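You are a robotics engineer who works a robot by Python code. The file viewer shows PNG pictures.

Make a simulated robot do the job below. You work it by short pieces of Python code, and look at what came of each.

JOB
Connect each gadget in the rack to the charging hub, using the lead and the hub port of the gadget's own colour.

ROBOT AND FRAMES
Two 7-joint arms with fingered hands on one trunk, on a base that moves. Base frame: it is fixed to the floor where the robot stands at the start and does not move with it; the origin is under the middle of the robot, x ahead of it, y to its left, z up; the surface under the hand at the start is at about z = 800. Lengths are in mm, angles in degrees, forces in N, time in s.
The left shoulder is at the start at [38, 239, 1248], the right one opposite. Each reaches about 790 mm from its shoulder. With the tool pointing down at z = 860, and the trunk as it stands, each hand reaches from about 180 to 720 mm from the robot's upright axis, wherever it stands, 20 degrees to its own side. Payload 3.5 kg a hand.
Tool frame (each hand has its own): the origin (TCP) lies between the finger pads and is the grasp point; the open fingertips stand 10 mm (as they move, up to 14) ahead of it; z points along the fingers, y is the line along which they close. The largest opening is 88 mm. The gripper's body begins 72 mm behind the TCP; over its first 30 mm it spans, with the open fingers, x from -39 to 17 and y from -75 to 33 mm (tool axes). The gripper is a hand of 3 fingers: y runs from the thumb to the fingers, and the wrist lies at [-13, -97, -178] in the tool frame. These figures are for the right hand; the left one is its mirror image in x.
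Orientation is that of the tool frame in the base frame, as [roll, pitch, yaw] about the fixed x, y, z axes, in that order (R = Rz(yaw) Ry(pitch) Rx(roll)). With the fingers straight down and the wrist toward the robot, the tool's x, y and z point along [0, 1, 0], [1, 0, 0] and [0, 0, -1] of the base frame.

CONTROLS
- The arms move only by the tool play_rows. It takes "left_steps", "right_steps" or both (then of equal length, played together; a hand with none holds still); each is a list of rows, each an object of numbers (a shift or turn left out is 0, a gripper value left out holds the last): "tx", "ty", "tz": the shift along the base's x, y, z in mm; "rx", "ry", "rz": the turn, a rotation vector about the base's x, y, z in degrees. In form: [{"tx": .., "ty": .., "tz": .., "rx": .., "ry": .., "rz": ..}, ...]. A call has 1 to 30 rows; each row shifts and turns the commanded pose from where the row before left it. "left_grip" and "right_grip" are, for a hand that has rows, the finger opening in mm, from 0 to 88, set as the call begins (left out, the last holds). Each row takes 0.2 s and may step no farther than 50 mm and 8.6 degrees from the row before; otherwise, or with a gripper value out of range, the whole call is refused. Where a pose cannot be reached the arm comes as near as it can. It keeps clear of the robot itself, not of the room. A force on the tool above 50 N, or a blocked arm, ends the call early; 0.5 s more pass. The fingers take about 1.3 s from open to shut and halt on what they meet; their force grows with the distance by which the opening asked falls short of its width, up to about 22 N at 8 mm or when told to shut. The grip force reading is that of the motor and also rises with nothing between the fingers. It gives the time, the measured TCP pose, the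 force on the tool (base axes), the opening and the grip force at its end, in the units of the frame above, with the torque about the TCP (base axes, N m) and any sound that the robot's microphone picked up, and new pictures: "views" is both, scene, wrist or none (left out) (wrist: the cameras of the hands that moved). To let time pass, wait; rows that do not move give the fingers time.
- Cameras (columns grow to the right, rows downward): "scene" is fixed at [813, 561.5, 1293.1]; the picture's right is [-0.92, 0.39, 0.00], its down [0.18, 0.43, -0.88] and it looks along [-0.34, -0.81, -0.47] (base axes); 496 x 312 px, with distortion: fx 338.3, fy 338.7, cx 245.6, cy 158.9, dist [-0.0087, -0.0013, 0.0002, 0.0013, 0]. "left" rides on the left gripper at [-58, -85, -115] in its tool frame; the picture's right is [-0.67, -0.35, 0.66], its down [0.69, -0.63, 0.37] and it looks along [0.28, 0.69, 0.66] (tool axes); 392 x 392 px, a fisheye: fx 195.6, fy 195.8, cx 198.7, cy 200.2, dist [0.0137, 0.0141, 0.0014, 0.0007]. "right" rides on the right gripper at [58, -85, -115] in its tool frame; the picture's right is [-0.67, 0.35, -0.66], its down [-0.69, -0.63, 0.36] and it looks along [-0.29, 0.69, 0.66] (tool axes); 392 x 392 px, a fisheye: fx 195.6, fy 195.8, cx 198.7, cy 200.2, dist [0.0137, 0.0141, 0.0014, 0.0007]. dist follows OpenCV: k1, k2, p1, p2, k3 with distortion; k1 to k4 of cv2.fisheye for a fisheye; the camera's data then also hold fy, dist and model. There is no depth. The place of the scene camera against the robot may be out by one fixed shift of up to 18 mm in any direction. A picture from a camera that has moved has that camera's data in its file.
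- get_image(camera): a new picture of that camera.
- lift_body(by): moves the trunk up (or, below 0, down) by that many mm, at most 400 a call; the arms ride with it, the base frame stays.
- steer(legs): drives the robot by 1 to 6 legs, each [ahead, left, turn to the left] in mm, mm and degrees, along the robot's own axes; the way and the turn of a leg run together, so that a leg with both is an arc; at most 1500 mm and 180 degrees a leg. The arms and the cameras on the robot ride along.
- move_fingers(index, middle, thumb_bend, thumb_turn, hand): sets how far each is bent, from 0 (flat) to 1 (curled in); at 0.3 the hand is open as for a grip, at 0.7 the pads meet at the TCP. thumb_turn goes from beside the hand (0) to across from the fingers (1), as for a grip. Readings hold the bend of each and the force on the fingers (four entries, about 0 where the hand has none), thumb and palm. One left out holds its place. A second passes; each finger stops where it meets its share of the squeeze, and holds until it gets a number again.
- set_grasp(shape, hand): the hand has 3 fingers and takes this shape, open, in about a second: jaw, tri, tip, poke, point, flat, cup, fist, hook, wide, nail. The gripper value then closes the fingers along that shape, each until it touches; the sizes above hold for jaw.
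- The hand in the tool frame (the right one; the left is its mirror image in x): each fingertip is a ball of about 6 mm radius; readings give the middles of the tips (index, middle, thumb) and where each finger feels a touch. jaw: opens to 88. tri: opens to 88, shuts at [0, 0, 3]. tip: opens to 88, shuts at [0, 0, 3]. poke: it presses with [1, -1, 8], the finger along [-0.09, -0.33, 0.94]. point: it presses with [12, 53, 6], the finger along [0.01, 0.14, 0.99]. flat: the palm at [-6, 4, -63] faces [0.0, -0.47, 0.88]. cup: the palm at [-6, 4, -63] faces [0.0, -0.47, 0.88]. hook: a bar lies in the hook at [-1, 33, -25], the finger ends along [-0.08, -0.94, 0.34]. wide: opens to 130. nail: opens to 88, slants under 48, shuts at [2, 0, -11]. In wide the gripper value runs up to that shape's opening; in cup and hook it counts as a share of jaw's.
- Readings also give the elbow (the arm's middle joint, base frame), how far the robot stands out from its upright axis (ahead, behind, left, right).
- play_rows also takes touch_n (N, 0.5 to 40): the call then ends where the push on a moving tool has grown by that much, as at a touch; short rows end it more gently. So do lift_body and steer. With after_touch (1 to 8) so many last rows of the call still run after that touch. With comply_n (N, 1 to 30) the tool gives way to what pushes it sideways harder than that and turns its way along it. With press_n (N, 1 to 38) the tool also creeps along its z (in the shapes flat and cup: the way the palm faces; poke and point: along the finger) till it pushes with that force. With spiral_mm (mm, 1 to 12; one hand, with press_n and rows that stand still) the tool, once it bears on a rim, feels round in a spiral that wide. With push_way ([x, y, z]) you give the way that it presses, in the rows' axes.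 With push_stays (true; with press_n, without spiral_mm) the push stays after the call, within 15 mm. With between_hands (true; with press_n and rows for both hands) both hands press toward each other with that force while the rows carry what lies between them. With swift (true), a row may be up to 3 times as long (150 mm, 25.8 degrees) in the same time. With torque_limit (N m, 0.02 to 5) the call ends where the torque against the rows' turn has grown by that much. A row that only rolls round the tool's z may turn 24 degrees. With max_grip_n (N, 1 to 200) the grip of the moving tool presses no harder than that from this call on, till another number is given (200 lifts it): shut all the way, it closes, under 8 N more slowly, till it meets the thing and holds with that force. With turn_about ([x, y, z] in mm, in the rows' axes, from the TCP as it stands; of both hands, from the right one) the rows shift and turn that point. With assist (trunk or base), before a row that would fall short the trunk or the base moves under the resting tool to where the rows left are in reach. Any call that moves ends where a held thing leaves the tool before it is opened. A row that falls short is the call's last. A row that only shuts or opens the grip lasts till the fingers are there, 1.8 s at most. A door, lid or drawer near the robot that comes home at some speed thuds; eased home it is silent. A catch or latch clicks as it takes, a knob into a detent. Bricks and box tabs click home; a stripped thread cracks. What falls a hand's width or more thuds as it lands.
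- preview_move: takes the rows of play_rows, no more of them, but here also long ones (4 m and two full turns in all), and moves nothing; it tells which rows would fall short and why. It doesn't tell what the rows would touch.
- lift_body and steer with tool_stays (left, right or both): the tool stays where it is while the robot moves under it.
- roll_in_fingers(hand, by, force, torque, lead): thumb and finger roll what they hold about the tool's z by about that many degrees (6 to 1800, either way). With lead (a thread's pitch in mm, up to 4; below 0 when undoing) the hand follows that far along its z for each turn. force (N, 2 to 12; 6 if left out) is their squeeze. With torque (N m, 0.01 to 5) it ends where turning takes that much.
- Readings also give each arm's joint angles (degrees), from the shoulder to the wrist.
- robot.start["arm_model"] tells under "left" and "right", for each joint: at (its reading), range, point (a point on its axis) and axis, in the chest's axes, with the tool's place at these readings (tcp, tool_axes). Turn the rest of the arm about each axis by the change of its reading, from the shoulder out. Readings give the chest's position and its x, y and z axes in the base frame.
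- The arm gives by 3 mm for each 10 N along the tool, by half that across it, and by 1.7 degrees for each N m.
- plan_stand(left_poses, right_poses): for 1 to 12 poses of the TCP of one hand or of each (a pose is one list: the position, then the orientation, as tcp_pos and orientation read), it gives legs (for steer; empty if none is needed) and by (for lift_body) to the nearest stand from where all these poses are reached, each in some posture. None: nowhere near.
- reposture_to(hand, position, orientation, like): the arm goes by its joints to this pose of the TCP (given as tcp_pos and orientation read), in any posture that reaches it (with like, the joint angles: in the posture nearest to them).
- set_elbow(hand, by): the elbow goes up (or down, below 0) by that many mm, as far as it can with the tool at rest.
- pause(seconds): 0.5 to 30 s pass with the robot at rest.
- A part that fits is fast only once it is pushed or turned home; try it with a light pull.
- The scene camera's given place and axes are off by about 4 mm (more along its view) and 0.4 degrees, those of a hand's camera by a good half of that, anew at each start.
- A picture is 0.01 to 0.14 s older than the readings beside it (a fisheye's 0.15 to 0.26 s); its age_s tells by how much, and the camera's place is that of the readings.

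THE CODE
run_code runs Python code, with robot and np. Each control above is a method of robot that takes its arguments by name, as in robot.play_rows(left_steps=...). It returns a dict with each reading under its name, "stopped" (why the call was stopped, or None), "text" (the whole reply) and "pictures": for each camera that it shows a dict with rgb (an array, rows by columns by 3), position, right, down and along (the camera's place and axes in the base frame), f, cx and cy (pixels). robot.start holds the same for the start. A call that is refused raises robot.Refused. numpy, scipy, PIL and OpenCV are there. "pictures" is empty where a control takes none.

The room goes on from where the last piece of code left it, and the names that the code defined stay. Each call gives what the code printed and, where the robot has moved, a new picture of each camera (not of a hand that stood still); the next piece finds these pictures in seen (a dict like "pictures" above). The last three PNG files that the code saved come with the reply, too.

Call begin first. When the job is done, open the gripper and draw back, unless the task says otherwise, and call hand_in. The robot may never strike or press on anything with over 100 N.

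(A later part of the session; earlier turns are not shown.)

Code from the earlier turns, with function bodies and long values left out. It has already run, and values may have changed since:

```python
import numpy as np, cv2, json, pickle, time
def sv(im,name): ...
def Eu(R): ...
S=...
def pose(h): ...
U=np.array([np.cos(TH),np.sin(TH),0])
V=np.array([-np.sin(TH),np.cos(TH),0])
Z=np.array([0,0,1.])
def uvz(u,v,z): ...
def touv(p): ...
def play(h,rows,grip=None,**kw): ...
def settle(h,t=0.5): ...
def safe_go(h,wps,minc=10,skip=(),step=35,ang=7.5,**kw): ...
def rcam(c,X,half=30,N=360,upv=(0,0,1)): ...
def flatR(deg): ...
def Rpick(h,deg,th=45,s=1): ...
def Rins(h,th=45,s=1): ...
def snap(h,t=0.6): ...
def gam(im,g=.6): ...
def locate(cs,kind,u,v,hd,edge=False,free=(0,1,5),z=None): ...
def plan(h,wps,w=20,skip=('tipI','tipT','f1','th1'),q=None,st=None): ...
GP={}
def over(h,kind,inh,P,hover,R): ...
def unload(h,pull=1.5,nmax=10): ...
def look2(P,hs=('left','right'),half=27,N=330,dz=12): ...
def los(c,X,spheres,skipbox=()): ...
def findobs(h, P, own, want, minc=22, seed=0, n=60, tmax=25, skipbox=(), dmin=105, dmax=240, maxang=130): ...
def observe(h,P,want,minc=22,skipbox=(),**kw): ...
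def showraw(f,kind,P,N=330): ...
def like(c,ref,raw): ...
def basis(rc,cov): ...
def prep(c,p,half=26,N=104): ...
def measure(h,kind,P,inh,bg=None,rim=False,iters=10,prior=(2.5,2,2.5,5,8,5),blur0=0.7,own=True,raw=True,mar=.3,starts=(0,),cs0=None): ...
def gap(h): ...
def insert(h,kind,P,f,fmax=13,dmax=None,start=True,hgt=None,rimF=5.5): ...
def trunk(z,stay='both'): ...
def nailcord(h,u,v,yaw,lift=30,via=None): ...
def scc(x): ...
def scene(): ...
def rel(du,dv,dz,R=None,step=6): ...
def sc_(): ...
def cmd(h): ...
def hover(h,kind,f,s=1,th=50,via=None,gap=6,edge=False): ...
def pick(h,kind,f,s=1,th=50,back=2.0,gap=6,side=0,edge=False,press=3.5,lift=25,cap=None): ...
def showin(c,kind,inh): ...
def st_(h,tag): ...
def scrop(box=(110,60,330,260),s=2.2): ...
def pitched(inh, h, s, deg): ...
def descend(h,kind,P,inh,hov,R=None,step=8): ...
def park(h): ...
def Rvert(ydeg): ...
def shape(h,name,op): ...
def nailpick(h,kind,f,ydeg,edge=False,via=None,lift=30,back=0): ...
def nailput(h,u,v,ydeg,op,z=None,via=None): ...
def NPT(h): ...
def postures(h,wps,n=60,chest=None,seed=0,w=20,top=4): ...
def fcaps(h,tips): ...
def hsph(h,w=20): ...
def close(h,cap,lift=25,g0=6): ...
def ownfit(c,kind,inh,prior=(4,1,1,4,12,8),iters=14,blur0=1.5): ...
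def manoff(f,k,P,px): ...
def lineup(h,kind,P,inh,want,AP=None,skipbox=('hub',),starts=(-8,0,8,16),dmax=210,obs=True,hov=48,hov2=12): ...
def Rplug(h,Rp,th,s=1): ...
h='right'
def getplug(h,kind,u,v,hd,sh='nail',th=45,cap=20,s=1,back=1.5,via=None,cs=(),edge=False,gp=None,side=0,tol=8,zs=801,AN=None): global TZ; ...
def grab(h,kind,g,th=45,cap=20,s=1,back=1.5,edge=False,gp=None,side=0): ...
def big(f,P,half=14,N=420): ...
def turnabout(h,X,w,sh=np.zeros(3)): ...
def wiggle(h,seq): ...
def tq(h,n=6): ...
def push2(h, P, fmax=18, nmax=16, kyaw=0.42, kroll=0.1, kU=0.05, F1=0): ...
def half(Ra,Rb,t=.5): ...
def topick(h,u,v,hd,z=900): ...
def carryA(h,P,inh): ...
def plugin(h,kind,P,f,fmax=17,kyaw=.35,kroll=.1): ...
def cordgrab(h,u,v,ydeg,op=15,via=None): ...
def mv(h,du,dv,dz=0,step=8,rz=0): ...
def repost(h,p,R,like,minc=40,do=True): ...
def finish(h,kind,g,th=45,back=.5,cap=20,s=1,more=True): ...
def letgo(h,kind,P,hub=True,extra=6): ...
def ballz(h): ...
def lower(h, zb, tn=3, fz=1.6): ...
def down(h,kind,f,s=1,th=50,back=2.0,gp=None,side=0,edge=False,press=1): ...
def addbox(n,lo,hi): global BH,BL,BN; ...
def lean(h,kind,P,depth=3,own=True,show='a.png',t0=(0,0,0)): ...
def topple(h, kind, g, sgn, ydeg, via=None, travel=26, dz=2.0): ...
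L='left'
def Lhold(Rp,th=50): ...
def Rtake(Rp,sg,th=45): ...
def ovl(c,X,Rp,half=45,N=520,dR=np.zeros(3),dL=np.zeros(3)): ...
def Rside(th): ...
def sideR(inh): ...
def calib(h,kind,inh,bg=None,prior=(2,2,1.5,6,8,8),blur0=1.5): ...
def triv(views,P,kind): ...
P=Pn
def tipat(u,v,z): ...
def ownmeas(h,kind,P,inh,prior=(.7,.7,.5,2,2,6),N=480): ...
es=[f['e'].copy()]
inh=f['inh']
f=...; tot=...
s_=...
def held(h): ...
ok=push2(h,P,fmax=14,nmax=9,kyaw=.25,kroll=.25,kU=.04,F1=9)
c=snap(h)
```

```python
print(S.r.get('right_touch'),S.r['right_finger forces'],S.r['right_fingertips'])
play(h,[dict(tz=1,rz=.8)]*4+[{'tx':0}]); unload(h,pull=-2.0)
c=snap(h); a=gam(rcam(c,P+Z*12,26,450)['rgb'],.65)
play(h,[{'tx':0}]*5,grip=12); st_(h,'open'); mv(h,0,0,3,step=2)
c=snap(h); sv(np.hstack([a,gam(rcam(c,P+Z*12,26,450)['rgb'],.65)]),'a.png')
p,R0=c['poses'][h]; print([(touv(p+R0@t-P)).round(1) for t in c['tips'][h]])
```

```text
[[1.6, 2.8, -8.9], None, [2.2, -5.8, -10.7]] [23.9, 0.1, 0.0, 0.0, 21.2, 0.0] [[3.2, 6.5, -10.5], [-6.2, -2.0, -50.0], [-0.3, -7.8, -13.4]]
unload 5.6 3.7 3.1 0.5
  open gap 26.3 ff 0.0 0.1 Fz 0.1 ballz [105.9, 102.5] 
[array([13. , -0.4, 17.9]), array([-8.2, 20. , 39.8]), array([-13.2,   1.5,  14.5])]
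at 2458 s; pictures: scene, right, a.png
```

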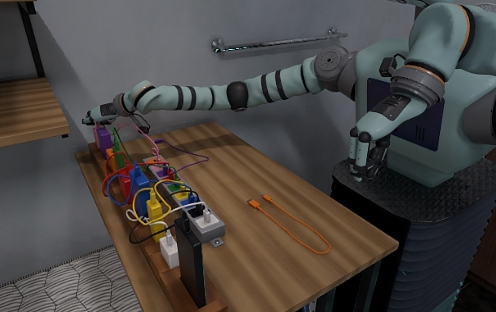

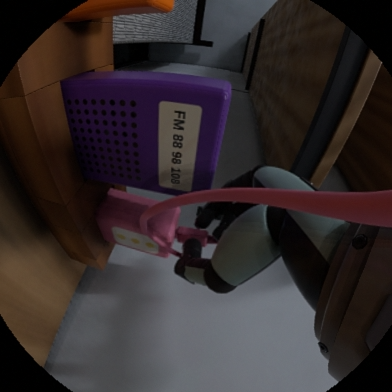

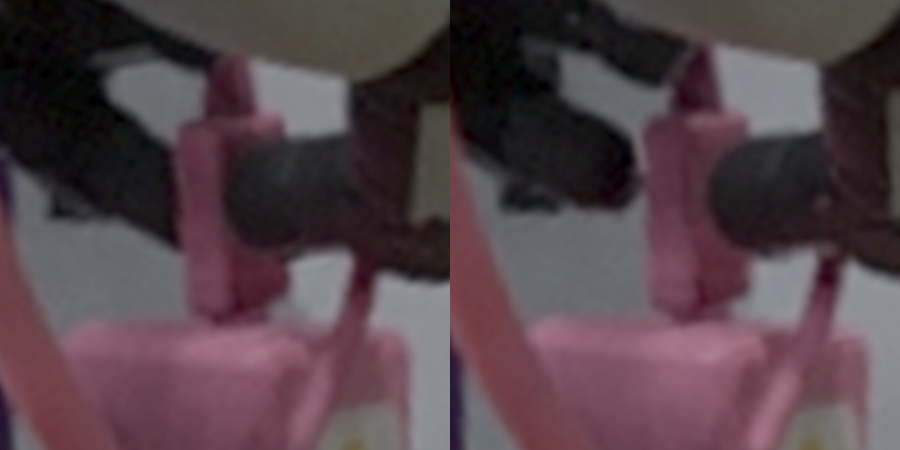

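```python
import inspect
import types
from PIL import Image
cs={c:robot.get_image(camera=c) for c in ['scene','left','right']}
print(cs['right'].keys())
def getpic(r,c):
    return r['pictures'][c] if 'pictures' in r else r
ims=[getpic(cs[c],c)['rgb'] for c in ['scene','left','right']]
Image.fromarray(ims[0]).resize((992,624),Image.LANCZOS).save('a.png')
Image.fromarray(ims[2]).resize((980,980),Image.LANCZOS).save('b.png')
print(cs['right'].get('text'))
```

```text
dict_keys(['stopped', 'text', 'taken', 'pictures'])
taken
at 2458 s; pictures: a.png, b.png
```

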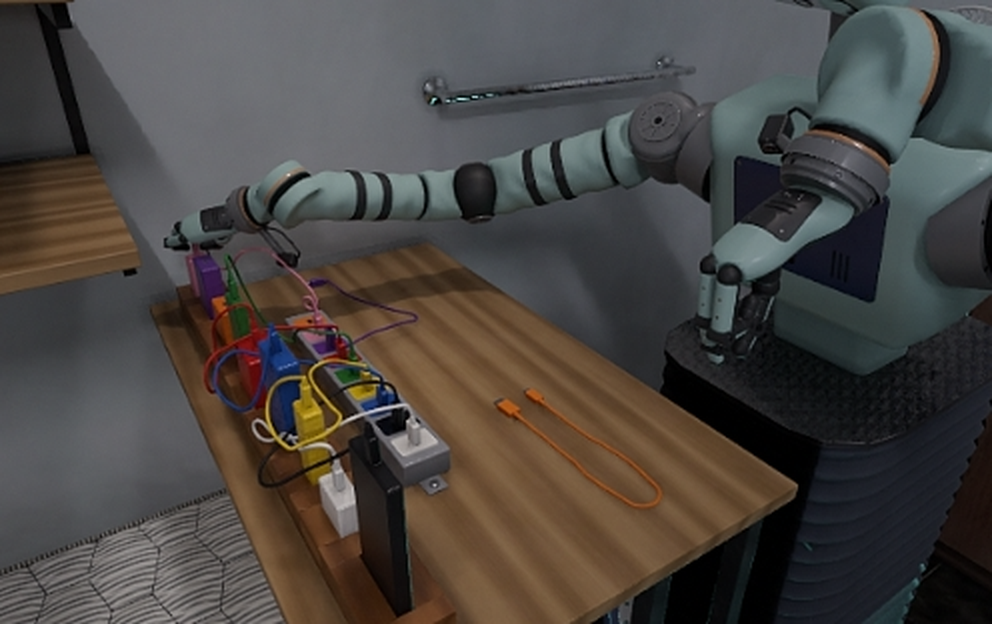

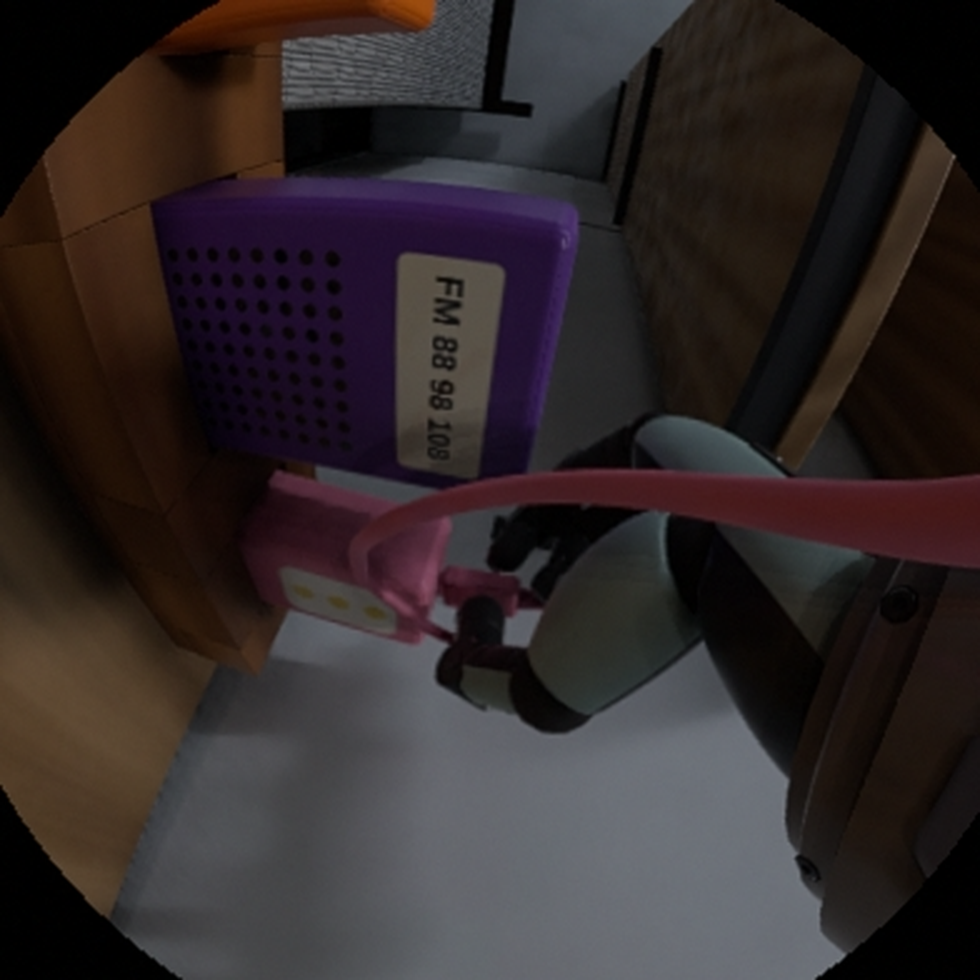

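```python
P=GP['pink']; print(P, touv(P))
c=getpic(cs['right'],'right')
rc=rcam(c,P+np.array([0,0,12]),half=22,N=660)
print(type(rc), rc.keys() if isinstance(rc,dict) else None)
im=gam(rc['rgb'])
Rup=np.column_stack([[0,0,-1],U,np.cross([0,0,-1],U)])
print(flatR(0))
sv(im,'a.png')
p,R=pose(h); print(touv(p),Eu(R)); print(cmd(h))
print(ballz(h))
print(S.r['text'])
```

```text
[ 855.21 -457.78  891.54] [ 764.81 -596.66  891.54]
<class 'dict'> dict_keys(['position', 'right', 'down', 'along', 'f', 'fy', 'cx', 'cy', 'dist', 'model', 'rgb', 'D'])
[[ 0.99 -0.17  0.  ]
 [ 0.17  0.99  0.  ]
 [ 0.    0.    1.  ]]
[ 766.17 -606.97  902.9 ] [161.7  51.3  85. ]
(array([ 858.2, -466.9,  902.8]), array([[ 0.06,  0.97,  0.25],
       [ 0.62,  0.16, -0.77],
       [-0.78,  0.2 , -0.59]]))
106.81989319998354
time_s: 2458.2
left_tcp_pos: [503.7, 255.4, 1039.8]
left_orientation: [-180.0, -0.1, 99.8]
left_ft_force: [0.4, -0.1, -0.4]
left_mean force: [0.35, 0.03, -0.26]
left_wrist_torque: [-0.01, 0.0, 0.0]
left_width: 11.2
left_grasp_force: 0.1
left_shape: tip
left_bend: [0.65, 0.93, 0.65, 1.0]
left_finger forces: [0.0, 0.1, 0.0, 0.0, 0.0, 0.0]
left_fingertips: [[0.0, 11.0, 2.5], [7.1, -3.1, -39.0], [0.2, -11.1, 2.0]]
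left_joint angles: [111.5, 79.4, -65.1, 131.8, 115.5, -105.6, 112.8]
left_elbow: [279.0, 510.9, 1186.2]
right_tcp_pos: [858.3, -467.7, 902.9]
right_orientation: [161.7, 51.3, 85.0]
right_ft_force: [0.2, 0.4, 0.5]
right_mean force: [-0.17, 0.5, -0.22]
right_wrist_torque: [-0.01, -0.05, -0.01]
right_width: 12.7
right_grasp_force: 0.0
right_shape: nail
right_bend: [0.73, 0.94, 0.5, 1.0]
right_finger forces: [0.1, 0.1, 0.0, 0.0, 0.1, 0.1]
right_fingertips: [[2.2, 12.9, -9.8], [-6.0, -3.7, -41.4], [1.8, -13.4, -12.2]]
right_joint angles: [52.7, 58.1, -14.8, 65.4, 21.9, -64.2, 19.0]
right_elbow: [431.9, -389.5, 960.1]
trunk travel left (down, up): [-151.0, 304.0]
robot x, y, heading: [76.7, 11.4, 9.9]
stands out: [731.0, 264.0, 516.0, 607.0]
chest position: [124.8, 21.0, 1069.3]
chest axes: [[0.9557, 0.1661, -0.2429], [-0.1711, 0.9853, 0.0006], [0.2395, 0.041, 0.97]]
at 2458 s; pictures: a.png
```

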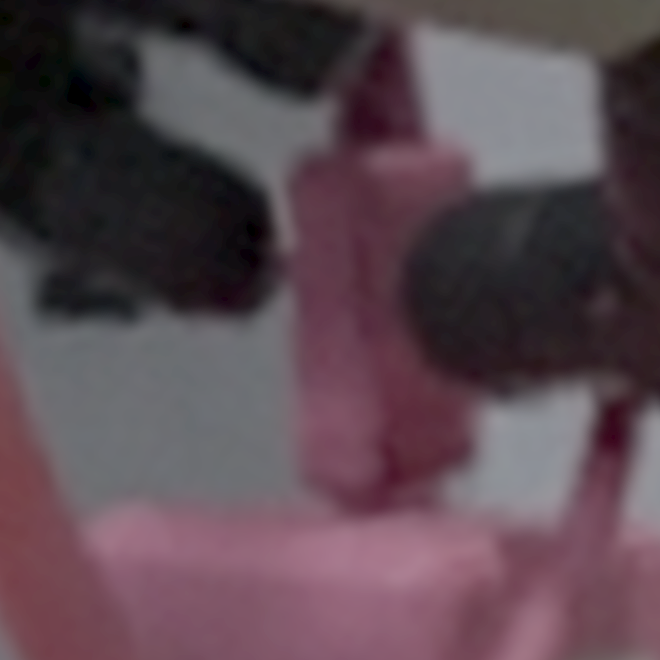

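```python
def tipsrel(h,P):
    p,R=pose(h); T=np.array(S.r[h+'_fingertips'])
    return [np.round(touv(p+R@t)-touv(P),1) for t in (T[0],T[2])]
print(tipsrel(h,P))
mv(h,0,-0.8,0)
r=play(h,[{}]*1,grip=0,max_grip_n=8)
settle(h,0.6)
print(tipsrel(h,P), gap(h), S.r['right_finger forces'], S.r['right_ft_force'], S.r['right_wrist_torque'])
c=snap(h)
rc=rcam(c,P+np.array([0,0,12]),half=22,N=660); sv(gam(rc['rgb']),'a.png')
```

```text
[array([13.2, -1.2, 18. ]), array([-12.9,   0.6,  14.6])]
[array([ 7.2, -0.5, 17. ]), array([-9. , -0.6, 13.9])] 16.5 [7.4, 0.0, 0.0, 0.0, 7.3, 0.1] [0.9, 0.4, 0.5] [-0.03, 0.0, 0.03]
at 2461 s; pictures: scene, right, a.png
```

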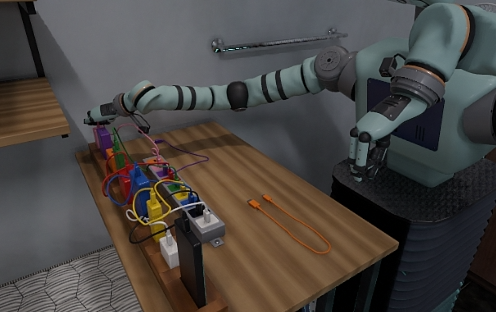

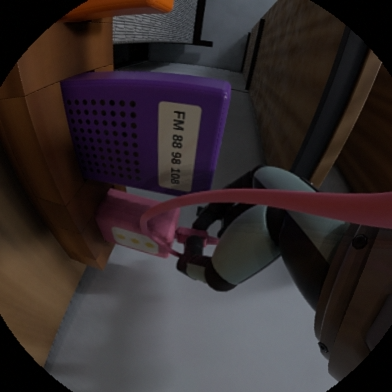

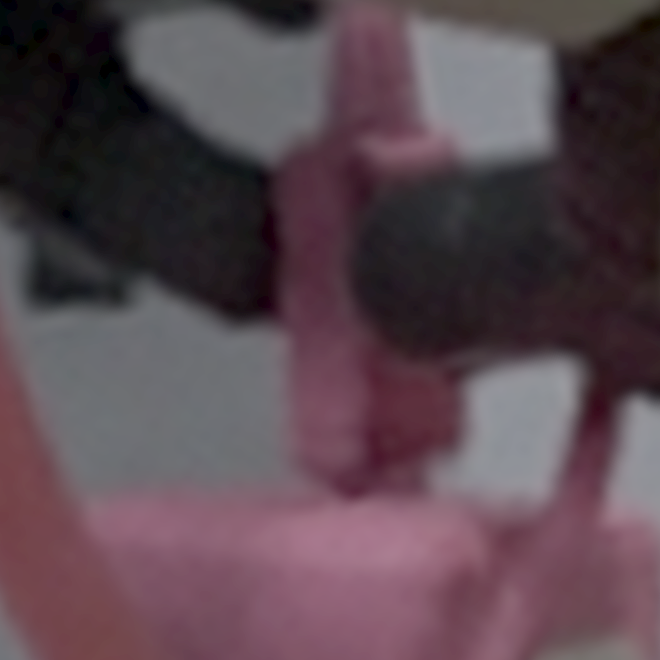

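```python
r=play(h,[{}]*1,grip=0,max_grip_n=200)
settle(h,0.6)
print(tipsrel(h,P), gap(h), S.r['right_finger forces'], S.r['right_ft_force'], S.r['right_wrist_torque'])
S.F0=np.array([-0.2,0.4,0.0]); S.fw=-V; S.sg=1
ok=push2(h,P,fmax=14,nmax=10,kyaw=0.3,kroll=0.1)
print(ok, tipsrel(h,P), gap(h))
c=snap(h)
rc=rcam(c,P+np.array([0,0,12]),half=22,N=660); sv(gam(rc['rgb']),'a.png')
```

```text
[array([ 7.3, -0.7, 16.7]), array([-9.1,  0.8, 15.7])] 16.2 [19.6, 0.1, 0.0, 0.0, 19.6, 0.0] [-0.3, -0.2, 1.0] [-0.03, 0.04, -0.02]
1:2(0,1)T-30,w16 2:4(1,1)T30,w16 3:6(1,1)T0,w16 4:7(1,1)T30,w14 5:7(1,2)T-10,w14 6:8(0,1)T10,w14 7:9(1,2)T40,w14 8:10(1,3)T0,w13 9:10(0,3)T30,w13 heard: snap 10:10(1,2)T0,w15
True [array([ 7.6,  2.5, 12.5]), array([-7.8,  4.3, 12.4])] 15.1
at 2470 s; pictures: scene, right, a.png
```

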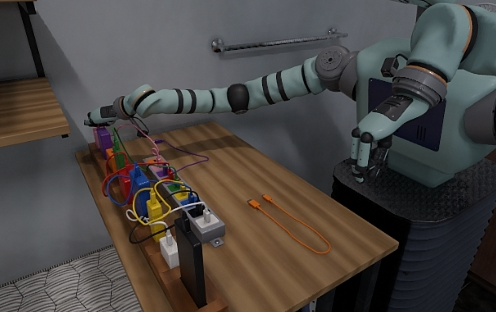

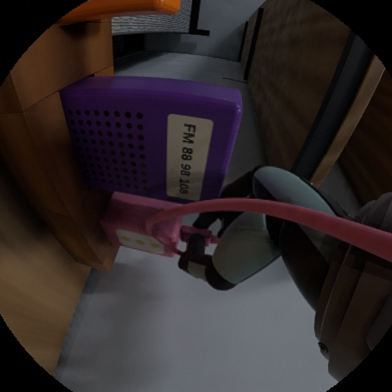

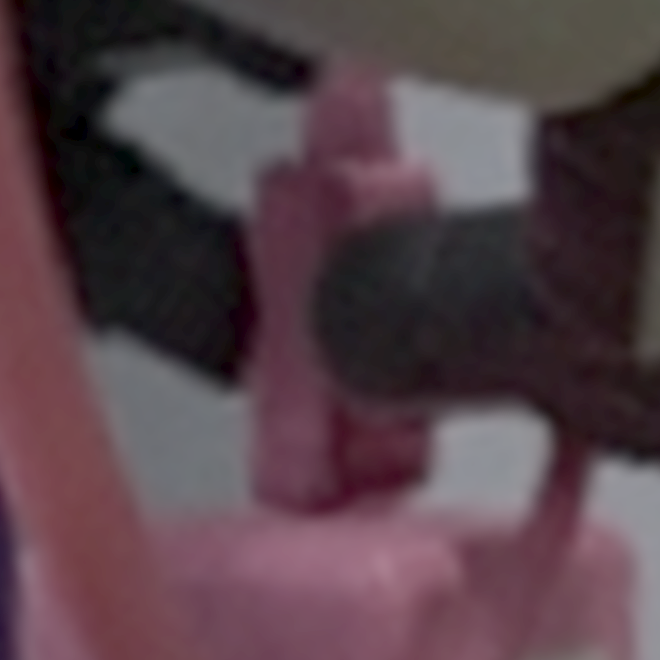

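```python
unload(h,pull=-2.5)
r=play(h,[{}]*3,grip=16)
settle(h,0.6)
print(tipsrel(h,P), gap(h), S.r['right_finger forces'], S.r['right_ft_force'])
c=snap(h)
rc=rcam(c,P+np.array([0,0,12]),half=22,N=660); sv(gam(rc['rgb']),'a.png')
sc=getpic(robot.get_image(camera='scene'),'scene')
Image.fromarray(sc['rgb'][80:200,70:220]).resize((1050,840),Image.LANCZOS).save('b.png')
print(touv(c['position']))
```

```text
unload 9.2 8.2 6.6 6.6 4.5 2.7 2.6 0.7
[array([13.1, -1.2, 16.7]), array([-14.6,   1.5,  10.5])] 28.5 [0.1, 0.2, 0.0, 0.0, 0.1, 0.1] [-0.1, 0.8, 0.2]
[ 686.58 -475.38  904.52]
at 2479 s; pictures: scene, right, a.png, b.png
```

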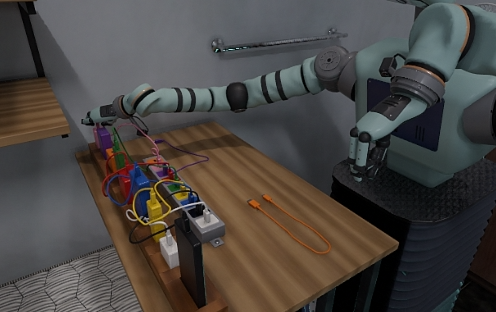

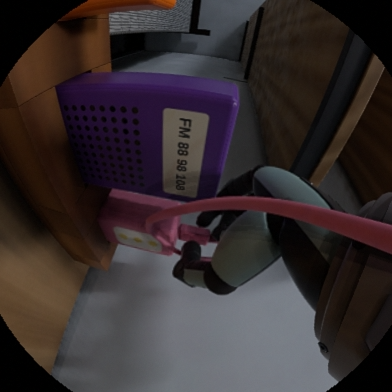

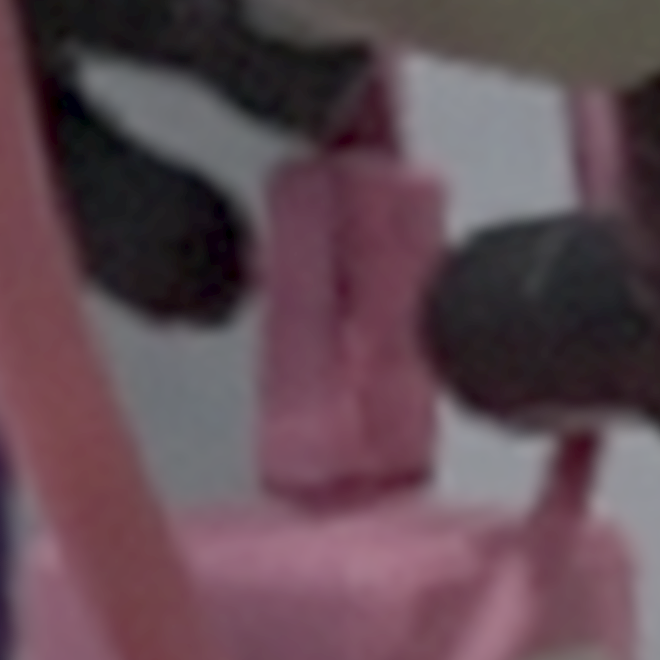

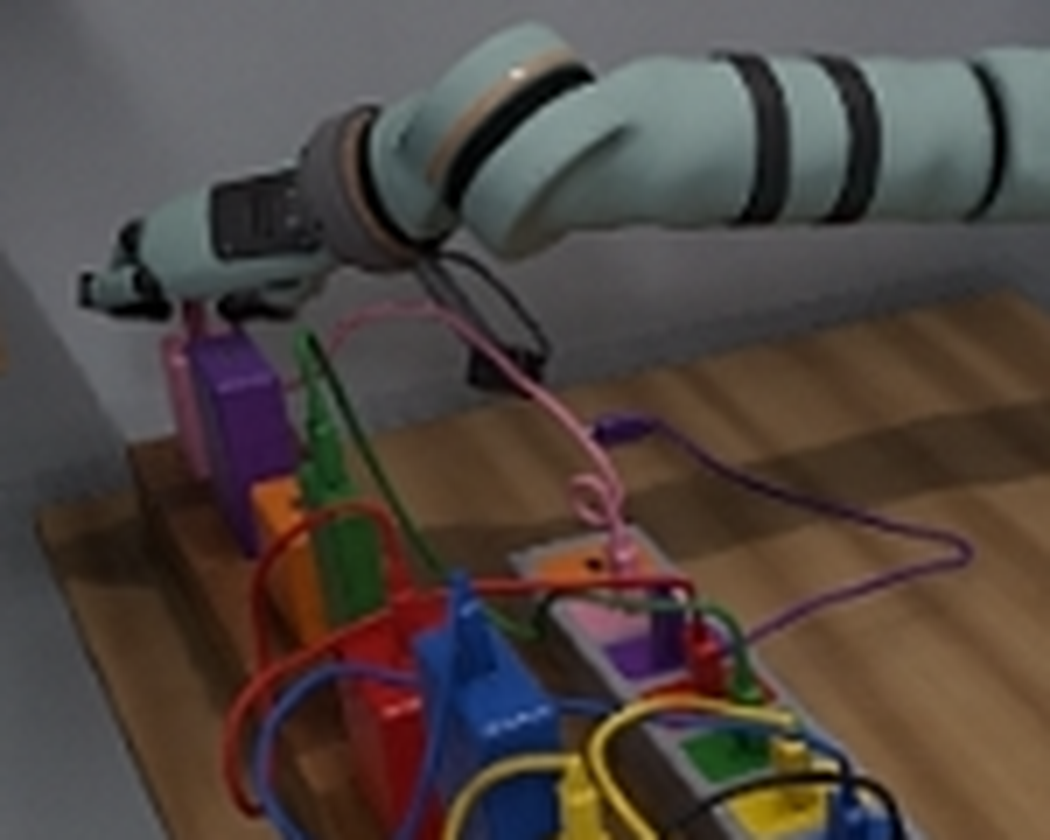

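```python
def mvs(h,seq,lim=2.5):
    for d in seq:
        mv(h,*d)
        F=np.array(S.r[h+'_ft_force'])
        print(d, np.round(touv(pose(h)[0])), F, S.r['stopped'], S.r[h+'_finger forces'])
        if np.linalg.norm(F)>lim: return False
    return True
mvs(h,[(0,10,12),(0,8,12),(-20,0,8),(-25,0,5)])
sc=getpic(robot.get_image(camera='scene'),'scene')
Image.fromarray(sc['rgb'][70:190,70:220]).resize((1050,840),Image.LANCZOS).save('b.png')
```

```text
(0, 10, 12) [ 767. -595.  913.] [-0.1  0.8  0. ] None [0.0, 0.0, 0.0, 0.0, 0.0, 0.0]
(0, 8, 12) [ 766. -588.  924.] [-0.3 -0.2  0.1] None [0.0, 0.0, 0.1, 0.1, 0.0, 0.0]
(-20, 0, 8) [ 746. -589.  932.] [-0.8  0.2  0.9] None [0.0, 0.0, 0.1, 0.0, 0.0, 0.0]
(-25, 0, 5) [ 720. -589.  937.] [ 0.8 -0.3 -0.6] None [0.0, 0.0, 0.0, 0.1, 0.0, 0.1]
at 2483 s; pictures: scene, right, b.png
```

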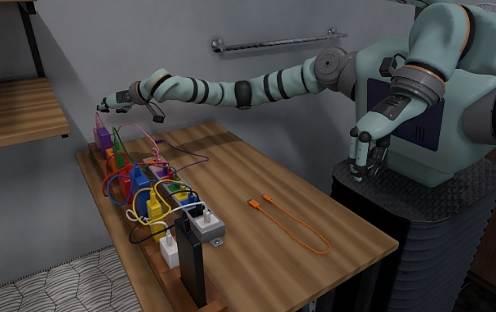

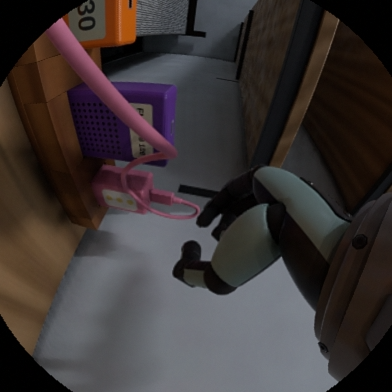

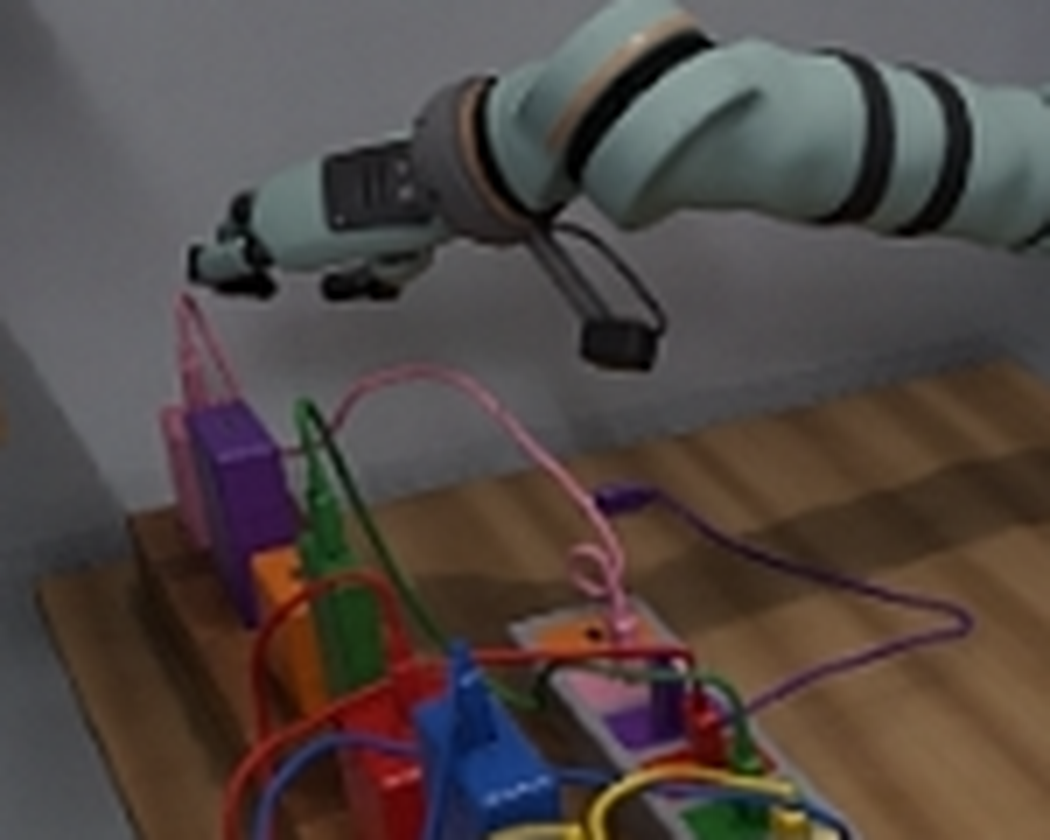

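```python
mvs(h,[(-50,30,35),(-60,60,20)])
print(Eu(Rpick(h,-5,45,1)), Eu(pose(h)[1]))
print(S.r['right_joint angles'])
trunk(1225)
print(S.r['chest position'], touv(pose(h)[0]), touv(pose(L)[0]), S.r['right_joint angles'])
tp=uvz(585,-585,880)
print(plan(h,[(tp,Rpick(h,-5,45,1))]))
```

```text
(-50, 30, 35) [ 671. -559.  974.] [-0.4 -0.7  0.2] None [0.1, 0.0, 0.0, 0.0, 0.0, 0.0]
(-60, 60, 20) [ 610. -499.  993.] [-0.3 -0.2  0.9] None [0.1, 0.1, 0.0, 0.0, 0.0, 0.1]
[180.  -45.    4.8] [159.6  51.2  80.2]
[34.2, 58.4, 6.2, 120.0, 44.2, -120.2, 38.8]
trunk None [70.5, 10.8, 1232.9]
[70.5, 10.8, 1232.9] [ 609.71 -500.48  991.6 ] [ 538.99  166.39 1039.2 ] [22.9, 51.9, -18.6, 99.7, 15.9, -91.5, 46.6]
[ 13  26  21  82   4 -64 118] 0.5 (59.6, 'f2', 'wall') el [ 191. -375.  973.]
every row is in reach
None
at 2491 s; pictures: scene, right
```

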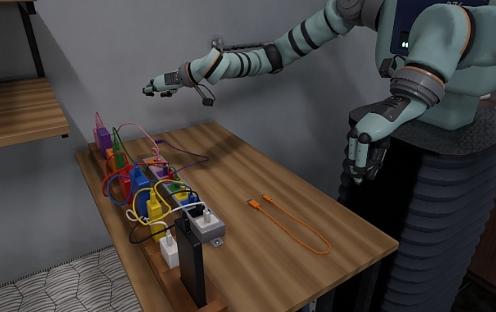

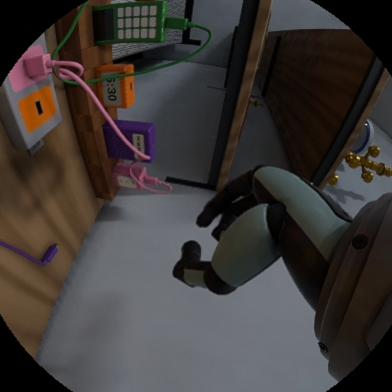

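```python
import dis,sys
print(sys.version)
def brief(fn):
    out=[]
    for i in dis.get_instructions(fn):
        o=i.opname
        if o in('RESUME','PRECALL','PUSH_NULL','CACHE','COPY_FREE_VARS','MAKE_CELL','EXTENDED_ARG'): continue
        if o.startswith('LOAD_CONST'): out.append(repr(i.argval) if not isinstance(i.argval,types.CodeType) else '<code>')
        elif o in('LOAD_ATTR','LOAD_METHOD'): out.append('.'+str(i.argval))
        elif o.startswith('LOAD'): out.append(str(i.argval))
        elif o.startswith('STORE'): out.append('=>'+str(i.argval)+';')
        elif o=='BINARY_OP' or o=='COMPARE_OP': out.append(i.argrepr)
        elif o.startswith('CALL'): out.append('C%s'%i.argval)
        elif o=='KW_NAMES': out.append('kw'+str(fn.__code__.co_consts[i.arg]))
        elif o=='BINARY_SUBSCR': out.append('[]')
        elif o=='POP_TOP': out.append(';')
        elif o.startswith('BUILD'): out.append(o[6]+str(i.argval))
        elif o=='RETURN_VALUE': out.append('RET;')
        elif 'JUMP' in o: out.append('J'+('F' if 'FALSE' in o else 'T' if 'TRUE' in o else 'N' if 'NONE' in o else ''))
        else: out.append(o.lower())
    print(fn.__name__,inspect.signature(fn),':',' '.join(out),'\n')
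for fn in [locate,nailpick,Rvert,getplug,finish,grab,topick,carryA,lineup,plugin,lower,look2,observe,safe_go,shape]:
    brief(fn)
```

```text
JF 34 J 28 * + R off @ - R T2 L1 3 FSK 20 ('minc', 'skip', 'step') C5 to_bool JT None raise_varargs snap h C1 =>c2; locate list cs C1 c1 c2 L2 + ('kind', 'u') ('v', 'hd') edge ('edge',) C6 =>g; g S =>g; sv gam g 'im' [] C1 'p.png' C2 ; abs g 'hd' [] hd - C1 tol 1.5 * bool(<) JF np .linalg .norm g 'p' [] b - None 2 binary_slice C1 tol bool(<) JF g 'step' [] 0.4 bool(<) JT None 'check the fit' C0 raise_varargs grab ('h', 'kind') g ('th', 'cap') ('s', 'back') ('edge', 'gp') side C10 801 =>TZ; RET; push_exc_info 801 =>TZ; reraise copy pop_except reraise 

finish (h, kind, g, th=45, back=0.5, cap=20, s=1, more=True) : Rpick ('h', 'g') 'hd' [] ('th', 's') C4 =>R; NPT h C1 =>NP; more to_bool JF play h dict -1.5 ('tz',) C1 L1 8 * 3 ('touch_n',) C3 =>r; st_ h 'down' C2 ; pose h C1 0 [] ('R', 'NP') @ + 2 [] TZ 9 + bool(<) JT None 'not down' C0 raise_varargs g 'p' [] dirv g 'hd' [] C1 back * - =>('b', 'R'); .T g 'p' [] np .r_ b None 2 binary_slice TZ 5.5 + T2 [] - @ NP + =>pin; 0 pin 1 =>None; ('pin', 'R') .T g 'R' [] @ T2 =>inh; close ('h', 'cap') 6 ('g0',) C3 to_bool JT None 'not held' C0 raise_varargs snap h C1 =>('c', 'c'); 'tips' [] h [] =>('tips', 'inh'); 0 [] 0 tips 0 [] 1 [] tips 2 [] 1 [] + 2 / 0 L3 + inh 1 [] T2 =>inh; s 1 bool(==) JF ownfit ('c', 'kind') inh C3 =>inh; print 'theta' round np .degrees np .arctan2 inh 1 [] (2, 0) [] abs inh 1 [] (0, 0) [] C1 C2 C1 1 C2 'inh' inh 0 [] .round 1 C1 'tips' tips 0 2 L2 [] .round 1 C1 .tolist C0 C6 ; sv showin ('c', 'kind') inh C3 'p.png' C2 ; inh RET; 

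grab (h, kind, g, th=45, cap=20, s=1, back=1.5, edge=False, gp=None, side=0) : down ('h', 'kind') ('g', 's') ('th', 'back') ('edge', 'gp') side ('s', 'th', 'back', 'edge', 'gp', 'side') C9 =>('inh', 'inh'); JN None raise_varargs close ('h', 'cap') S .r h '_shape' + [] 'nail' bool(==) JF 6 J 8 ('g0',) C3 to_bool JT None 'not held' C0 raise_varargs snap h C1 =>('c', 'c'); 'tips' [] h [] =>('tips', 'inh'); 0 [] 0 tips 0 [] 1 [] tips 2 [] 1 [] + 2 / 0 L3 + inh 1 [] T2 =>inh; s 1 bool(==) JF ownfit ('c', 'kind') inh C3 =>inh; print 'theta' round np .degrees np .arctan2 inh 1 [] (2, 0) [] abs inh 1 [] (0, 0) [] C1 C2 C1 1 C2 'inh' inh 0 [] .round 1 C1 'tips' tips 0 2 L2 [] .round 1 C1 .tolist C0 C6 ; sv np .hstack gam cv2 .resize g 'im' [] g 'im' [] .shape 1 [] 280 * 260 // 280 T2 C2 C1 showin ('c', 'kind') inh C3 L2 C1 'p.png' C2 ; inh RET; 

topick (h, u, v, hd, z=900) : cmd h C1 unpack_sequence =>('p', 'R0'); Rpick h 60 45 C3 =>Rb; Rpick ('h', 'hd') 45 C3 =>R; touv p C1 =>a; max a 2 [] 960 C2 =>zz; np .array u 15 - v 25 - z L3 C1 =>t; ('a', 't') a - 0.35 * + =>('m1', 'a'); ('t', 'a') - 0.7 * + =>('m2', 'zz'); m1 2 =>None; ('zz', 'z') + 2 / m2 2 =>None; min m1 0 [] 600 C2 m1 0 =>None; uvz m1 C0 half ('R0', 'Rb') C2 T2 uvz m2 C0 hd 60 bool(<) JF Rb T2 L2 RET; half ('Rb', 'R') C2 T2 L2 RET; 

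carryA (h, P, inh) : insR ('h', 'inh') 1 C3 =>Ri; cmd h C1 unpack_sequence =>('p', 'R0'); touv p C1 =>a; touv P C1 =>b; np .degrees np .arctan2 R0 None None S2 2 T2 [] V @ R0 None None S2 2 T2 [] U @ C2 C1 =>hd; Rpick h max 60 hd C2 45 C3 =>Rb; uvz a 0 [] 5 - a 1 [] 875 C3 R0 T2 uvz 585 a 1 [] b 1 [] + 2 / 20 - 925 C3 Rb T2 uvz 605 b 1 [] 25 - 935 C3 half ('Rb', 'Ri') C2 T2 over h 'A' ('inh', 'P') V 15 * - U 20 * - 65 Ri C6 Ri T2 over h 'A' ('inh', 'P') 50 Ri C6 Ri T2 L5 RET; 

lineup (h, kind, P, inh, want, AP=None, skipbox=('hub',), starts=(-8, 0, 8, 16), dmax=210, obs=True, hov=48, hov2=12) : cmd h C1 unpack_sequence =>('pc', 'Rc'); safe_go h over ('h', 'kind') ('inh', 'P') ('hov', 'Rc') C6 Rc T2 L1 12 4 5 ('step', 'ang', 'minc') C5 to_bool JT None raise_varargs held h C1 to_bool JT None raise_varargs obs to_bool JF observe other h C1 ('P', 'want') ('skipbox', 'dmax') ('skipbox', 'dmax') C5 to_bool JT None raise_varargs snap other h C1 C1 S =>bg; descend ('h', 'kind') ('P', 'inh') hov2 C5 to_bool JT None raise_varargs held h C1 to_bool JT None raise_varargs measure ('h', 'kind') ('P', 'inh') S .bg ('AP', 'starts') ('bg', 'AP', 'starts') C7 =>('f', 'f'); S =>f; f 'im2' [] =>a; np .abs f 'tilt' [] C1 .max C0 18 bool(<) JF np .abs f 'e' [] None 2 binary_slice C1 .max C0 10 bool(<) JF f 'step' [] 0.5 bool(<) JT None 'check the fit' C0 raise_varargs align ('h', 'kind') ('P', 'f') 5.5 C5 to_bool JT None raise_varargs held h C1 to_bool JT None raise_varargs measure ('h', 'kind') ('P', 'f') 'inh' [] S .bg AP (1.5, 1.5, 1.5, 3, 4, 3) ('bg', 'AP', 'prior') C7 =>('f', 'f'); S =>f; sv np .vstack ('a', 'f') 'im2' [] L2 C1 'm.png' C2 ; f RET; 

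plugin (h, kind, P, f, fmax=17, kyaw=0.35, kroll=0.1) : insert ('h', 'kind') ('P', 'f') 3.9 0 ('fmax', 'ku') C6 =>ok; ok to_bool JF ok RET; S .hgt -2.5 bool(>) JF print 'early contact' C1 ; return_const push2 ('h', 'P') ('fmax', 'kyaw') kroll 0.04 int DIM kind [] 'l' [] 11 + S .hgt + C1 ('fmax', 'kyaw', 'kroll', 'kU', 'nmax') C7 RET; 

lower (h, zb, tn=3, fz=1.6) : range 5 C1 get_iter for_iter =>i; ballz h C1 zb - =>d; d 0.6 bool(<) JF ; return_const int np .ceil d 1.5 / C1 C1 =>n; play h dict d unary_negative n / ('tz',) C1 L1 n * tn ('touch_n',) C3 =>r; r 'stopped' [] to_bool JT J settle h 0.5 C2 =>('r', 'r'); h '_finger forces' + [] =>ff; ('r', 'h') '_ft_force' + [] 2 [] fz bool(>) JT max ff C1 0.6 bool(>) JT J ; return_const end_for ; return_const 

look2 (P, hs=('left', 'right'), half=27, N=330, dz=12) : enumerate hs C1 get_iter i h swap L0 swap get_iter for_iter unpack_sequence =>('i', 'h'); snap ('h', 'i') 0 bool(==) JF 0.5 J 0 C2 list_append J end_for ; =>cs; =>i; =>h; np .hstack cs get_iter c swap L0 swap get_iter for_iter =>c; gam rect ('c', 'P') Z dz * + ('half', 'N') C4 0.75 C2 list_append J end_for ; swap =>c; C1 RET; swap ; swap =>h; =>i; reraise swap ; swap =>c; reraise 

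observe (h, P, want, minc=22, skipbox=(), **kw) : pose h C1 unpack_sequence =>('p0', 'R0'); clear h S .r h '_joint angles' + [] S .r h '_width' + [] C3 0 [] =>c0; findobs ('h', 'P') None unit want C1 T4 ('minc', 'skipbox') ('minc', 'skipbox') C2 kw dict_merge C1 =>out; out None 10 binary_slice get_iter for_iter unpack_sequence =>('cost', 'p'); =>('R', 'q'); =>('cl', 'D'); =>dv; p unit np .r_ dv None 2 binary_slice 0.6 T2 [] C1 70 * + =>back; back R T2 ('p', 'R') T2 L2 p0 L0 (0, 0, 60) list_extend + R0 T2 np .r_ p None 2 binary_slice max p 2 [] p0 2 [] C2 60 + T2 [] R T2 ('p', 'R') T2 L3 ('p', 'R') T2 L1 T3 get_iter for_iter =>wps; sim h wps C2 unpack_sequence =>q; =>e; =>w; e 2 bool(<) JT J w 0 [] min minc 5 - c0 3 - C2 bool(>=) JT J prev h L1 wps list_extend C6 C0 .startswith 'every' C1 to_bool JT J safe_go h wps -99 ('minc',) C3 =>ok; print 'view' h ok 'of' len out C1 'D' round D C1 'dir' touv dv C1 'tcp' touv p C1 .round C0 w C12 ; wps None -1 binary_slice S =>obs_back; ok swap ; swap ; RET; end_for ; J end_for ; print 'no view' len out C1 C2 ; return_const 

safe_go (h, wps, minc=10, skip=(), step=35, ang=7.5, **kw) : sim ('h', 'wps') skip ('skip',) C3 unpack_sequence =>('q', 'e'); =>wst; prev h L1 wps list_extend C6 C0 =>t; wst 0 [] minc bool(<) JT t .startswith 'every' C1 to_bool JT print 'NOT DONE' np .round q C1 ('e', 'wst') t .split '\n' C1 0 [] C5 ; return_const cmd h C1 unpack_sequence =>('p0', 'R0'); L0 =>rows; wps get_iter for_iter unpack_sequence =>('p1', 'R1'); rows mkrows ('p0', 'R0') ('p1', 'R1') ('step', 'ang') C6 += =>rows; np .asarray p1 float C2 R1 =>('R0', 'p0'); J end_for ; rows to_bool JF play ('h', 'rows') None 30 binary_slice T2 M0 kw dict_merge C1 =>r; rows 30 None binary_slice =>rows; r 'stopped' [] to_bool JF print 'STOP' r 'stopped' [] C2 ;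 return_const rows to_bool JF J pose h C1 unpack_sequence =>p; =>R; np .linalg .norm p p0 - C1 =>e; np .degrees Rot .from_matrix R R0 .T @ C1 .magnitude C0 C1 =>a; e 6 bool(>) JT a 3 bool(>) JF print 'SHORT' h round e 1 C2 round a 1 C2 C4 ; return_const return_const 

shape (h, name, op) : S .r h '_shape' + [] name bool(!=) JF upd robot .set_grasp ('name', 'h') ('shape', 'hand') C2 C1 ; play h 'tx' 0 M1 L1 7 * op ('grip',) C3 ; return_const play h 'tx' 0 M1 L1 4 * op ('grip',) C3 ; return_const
at 2491 s; pictures: none, as the robot has not moved
```

```python
for fn in [locate,nailpick,Rvert,getplug,Rpick,Rins,sideR,calib,ownmeas]:
    brief(fn)
```

```text
locate (cs, kind, u, v, hd, edge=False, free=(0, 1, 5), z=None) : flatR hd C1 =>R; TZ DIM kind [] 'T' [] 2 / + =>zz; edge to_bool JF R rv L0 (90, 0, 0) list_extend C1 @ =>R; TZ DIM kind [] 'W' [] 2 / + =>('zz', 'free'); (0, 1, 5) bool(==) JF (0, 2, 4) J free =>free; z to_bool JF z =>zz; cs get_iter c swap L0 swap get_iter for_iter =>c; 'tips' c contains_op JF fmask ('c', 'c') 'h' [] C2 J None list_append J end_for ; =>ms; =>c; fitplug ('cs', 'kind') uvz ('u', 'v') zz C3 ('R', 'free') ms 12 L0 (8, 8, 8, 15, 15, 15) list_extend ('free', 'masks', 'iters', 'prior') C8 =>f; headof f 'R' [] C1 f 'hd' =>None; print 'plug' touv f 'p' [] C1 .round 1 C1 'head' round f 'hd' [] 1 C2 'sd' f 'sd' [] .round 1 C1 'sc' f 'sc' [] 'off' np .abs f 'off' [] C1 .max C0 .round 1 C1 'step' round f 'step' [] 2 C2 C12 ; f RET; swap ; swap =>c; reraise 

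nailpick (h, kind, f, ydeg, edge=False, via=None, lift=30, back=0, sh='nail') : DIM kind [] edge to_bool JF 'T' J 'W' [] =>W; shape ('h', 'sh') ('W', 'sh') 'nail' bool(==) JF 11 J 8 + C3 ; Rvert ydeg C1 =>R; NPT h C1 =>NP; f 'p' [] dirv f 'hd' [] C1 back * - =>b; TZ 25 + b 2 =>None; ('b', 'R') NP @ - =>tgt; safe_go ('h', 'via') copy to_bool JT ; L0 tgt Z 40 * + R T2 ('tgt', 'R') T2 L2 + -3 FSK 20 ('minc', 'skip', 'step') C5 to_bool JT return_const snap h 0.5 C2 =>('c', 'tgt'); c 'tp2' [] - =>e; play h dict e 0 [] e 1 [] ('tx', 'ty') C2 L1 C2 ; play h dict -4 ('tz',) C1 L1 2 * C2 ; lower h 5.5 C2 ; st_ h 'down' C2 ; pose h C1 0 [] ('R', 'NP') @ + 2 [] TZ 11 + bool(>) JF return_const play h 'tx' 0 M1 L1 6 * 0 8 2.5 ('grip', 'max_grip_n', 'press_n') C5 =>r; st_ h 'closed' C2 ; play h dict lift 5 / ('tz',) C1 L1 5 * C2 =>r; st_ h 'lifted' C2 ; gap h C1 11 > copy to_bool JF ; S .r h '_finger forces' + [] 0 [] 0.8 > RET; 

Rvert (ydeg) : Rm 180 0 ydeg 99.8 + L3 C1 RET; 

getplug (h, kind, u, v, hd, sh='nail', th=45, cap=20, s=1, back=1.5, via=None, cs=(), edge=False, gp=None, side=0, tol=8, zs=801, AN=None) : zs =>TZ; nop DIM kind [] edge to_bool JF 'T' J 'W' [] =>W; shape ('h', 'sh') W sh 'nail' bool(==) JF 15 J 10 + C3 ; NPT h C1 =>NP; Rpick ('h', 'hd') ('th', 's') C4 =>R; uvz ('u', 'v') zs 4 + C3 =>b; dirv hd C1 =>a; NP PIN - =>off; safe_go ('h', 'via') copy to_bool JT ; L0 b Z 75 * + a 15 * - R None None S2 1 T2 [] 22 * + R off @ - R T2 L1 + 8 ('minc',) C3 to_bool JT None raise_varargs snap h C1 =>c1; safe_go h b Z 45 * + a 22 * - R None None S2 1 T2 [] sh 'nail' bool(==) JF 34 J 28 * + R off @ - R T2 L1 3 FSK 20 ('minc', 'skip', 'step') C5 to_bool JT None raise_varargs snap h C1 =>c2; locate list cs C1 c1 c2 L2 + ('kind', 'u') ('v', 'hd') edge ('edge',) C6 =>g; g S =>g; sv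 gam g 'im' [] C1 'p.png' C2 ; abs g 'hd' [] hd - C1 tol 1.5 * bool(<) JF np .linalg .norm g 'p' [] b - None 2 binary_slice C1 tol bool(<) JF g 'step' [] 0.4 bool(<) JT None 'check the fit' C0 raise_varargs grab ('h', 'kind') g ('th', 'cap') ('s', 'back') ('edge', 'gp') side C10 801 =>TZ; RET; push_exc_info 801 =>TZ; reraise copy pop_except reraise 

Rpick (h, deg, th=45, s=1) : dirv deg C1 =>a; np .radians th C1 =>t; Z unary_negative np .cos t C1 * a np .sin t C1 * + =>('z', 'a'); np .cos t C1 * Z np .sin t C1 * + s * h 'right' bool(==) JF 1 J -1 * =>x; np .array x np .cross ('z', 'x') C2 z L3 C1 .T RET; 

Rins (h, th=45, s=1) : np .radians th C1 =>t; U np .cos t C1 * Z np .sin t C1 * - =>z; Z unary_negative np .cos t C1 * U np .sin t C1 * - s * h 'right' bool(==) JF 1 J -1 * =>x; np .array x np .cross ('z', 'x') C2 z L3 C1 .T RET; 

sideR (inh) : None =>best; RPORT RPORT rv L0 (180, 0, 0) list_extend C1 @ T2 get_iter for_iter =>Rt; ('Rt', 'inh') 1 [] .T @ =>R; Rot .from_matrix R Rside 45 C1 .T @ C1 .magnitude C0 =>a; best JN ('a', 'best') 0 [] bool(<) JT J ('a', 'R') T2 =>best; J end_for ; best 1 [] RET; 

calib (h, kind, inh, bg=None, prior=(2, 2, 1.5, 6, 8, 8), blur0=1.5) : snap h C1 =>cR; dict snap other h C1 0 C2 C1 =>('cL', 'cR'); 'tp2' [] cR 'tR2' [] =>('T0', 'P0'); cR 'tips' [] h [] =>t; bg JN bg 'rgb' [] cL 'bg' =>None; dict cL 'poses' [] C1 cL 'poses' =>None; ('P0', 'T0') T2 cL 'poses' [] h =>None; fitplug ('cL', 'cR') L2 ('kind', 'P0') ('T0', 'inh') 0 [] @ + ('T0', 'inh') 1 [] @ range 6 C1 fmask ('cL', 'h') 0.3 C3 fmask ('cR', 'h') 0.3 C3 L2 1.3 0.2 L2 16 prior 2.5 blur0 ('free', 'masks', 'voff', 'iters', 'prior', 'band', 'blur0') C11 =>g; T0 .T g 'p' [] P0 - @ T0 .T g 'R' [] @ T2 =>new; print 'inh' new 0 [] .round 1 C1 'turn' Rot .from_matrix inh 1 [] .T new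 1 [] @ C1 .as_rotvec True ('degrees',) C1 .round 1 C1 'balls' (0, 2) get_iter i swap L0 swap get_iter for_iter =>('i', 'P0'); ('T0', 't') i [] @ + g 'p' [] - g 'R' [] @ .round 1 C1 .tolist C0 list_append J end_for ; swap =>i; 'off' g 'off' [] .round 1 C1 .tolist C0 g 'sc' [] 'sd' g 'sd' [] .round 1 C1 C11 ; g 'p' [] g 'R' [] None None S2 0 T2 [] 2 * + =>X; L0 =>ims; L0 =>rw; zip ('cL', 'cR') T2 g 'off' [] C2 get_iter for_iter unpack_sequence =>c; =>of; rcam c X 24 300 C4 =>rc; gam rc 'rgb' [] 0.7 C2 rc 'rgb' =>None; rw .append rc 'rgb' [] C1 ; ims .append wire rc ('kind', 'g') 'p' [] of 0 [] rc 'right' [] * + of 1 [] rc 'down' [] * + g 'R' [] C4 C1 ; J end_for ; sv np .hstack rw ims + C1 'p.png' C2 ; new RET; swap ; swap =>i; reraise 

ownmeas (h, kind, P, inh, prior=(0.7, 0.7, 0.5, 2, 2, 6), N=480) : snap h C1 =>c; slotmatch ('c', 'P') kind C3 =>m; ownfit ('c', 'kind') ('inh', 'prior') 1 ('prior', 'blur0') C5 =>new; m JN m 1 [] 0.65 bool(>) JF m 0 [] J np .zeros 3 C1 =>d; c 'tp2' [] c 'tR2' [] new 0 [] @ + =>('p', 'c'); 'tR2' [] new 1 [] @ =>R; tipof ('kind', 'p') R C3 =>tip; dict ('p', 'd') - R touv ('tip', 'd') - P - C1 tiltof R C1 c 'tp2' [] d - c 'tR2' [] T2 ('new', 'c') ('p', 'R', 'e', 'tilt', 'hand', 'inh', 'c') C7 =>f; print 'tip-port' f 'e' [] .round 1 C1 'raw' touv ('tip', 'P') - C1 .round 1 C1 'tilt' f 'tilt' [] .round 1 C1 'anchor' m copy to_bool JF ; touv m 0 [] C1 .round 1 C1 round m 1 [] 2 C2 T2 'view right' touv rcam ('c', 'P') 5 8 C4 'right' [] C1 .round 2 C1 C10 ; rcam ('c', 'P') d + Z 14 * + 24 N C4 =>rc; gam rc 'rgb' [] 0.65 C2 rc 'rgb' =>None; wire ('rc', 'kind') ('p', 'R') C4 .copy C0 =>im; proj ('rc', 'P') d + C2 =>uv; cv2 .drawMarker im int uv 0 [] C1 int uv 1 [] C1 T2 (0, 255, 0) 0 9 C5 ; sv np .hstack rc 'rgb' [] im L2 C1 'm.png' C2 ; f RET;
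at 2491 s; pictures: none, as the robot has not moved
```

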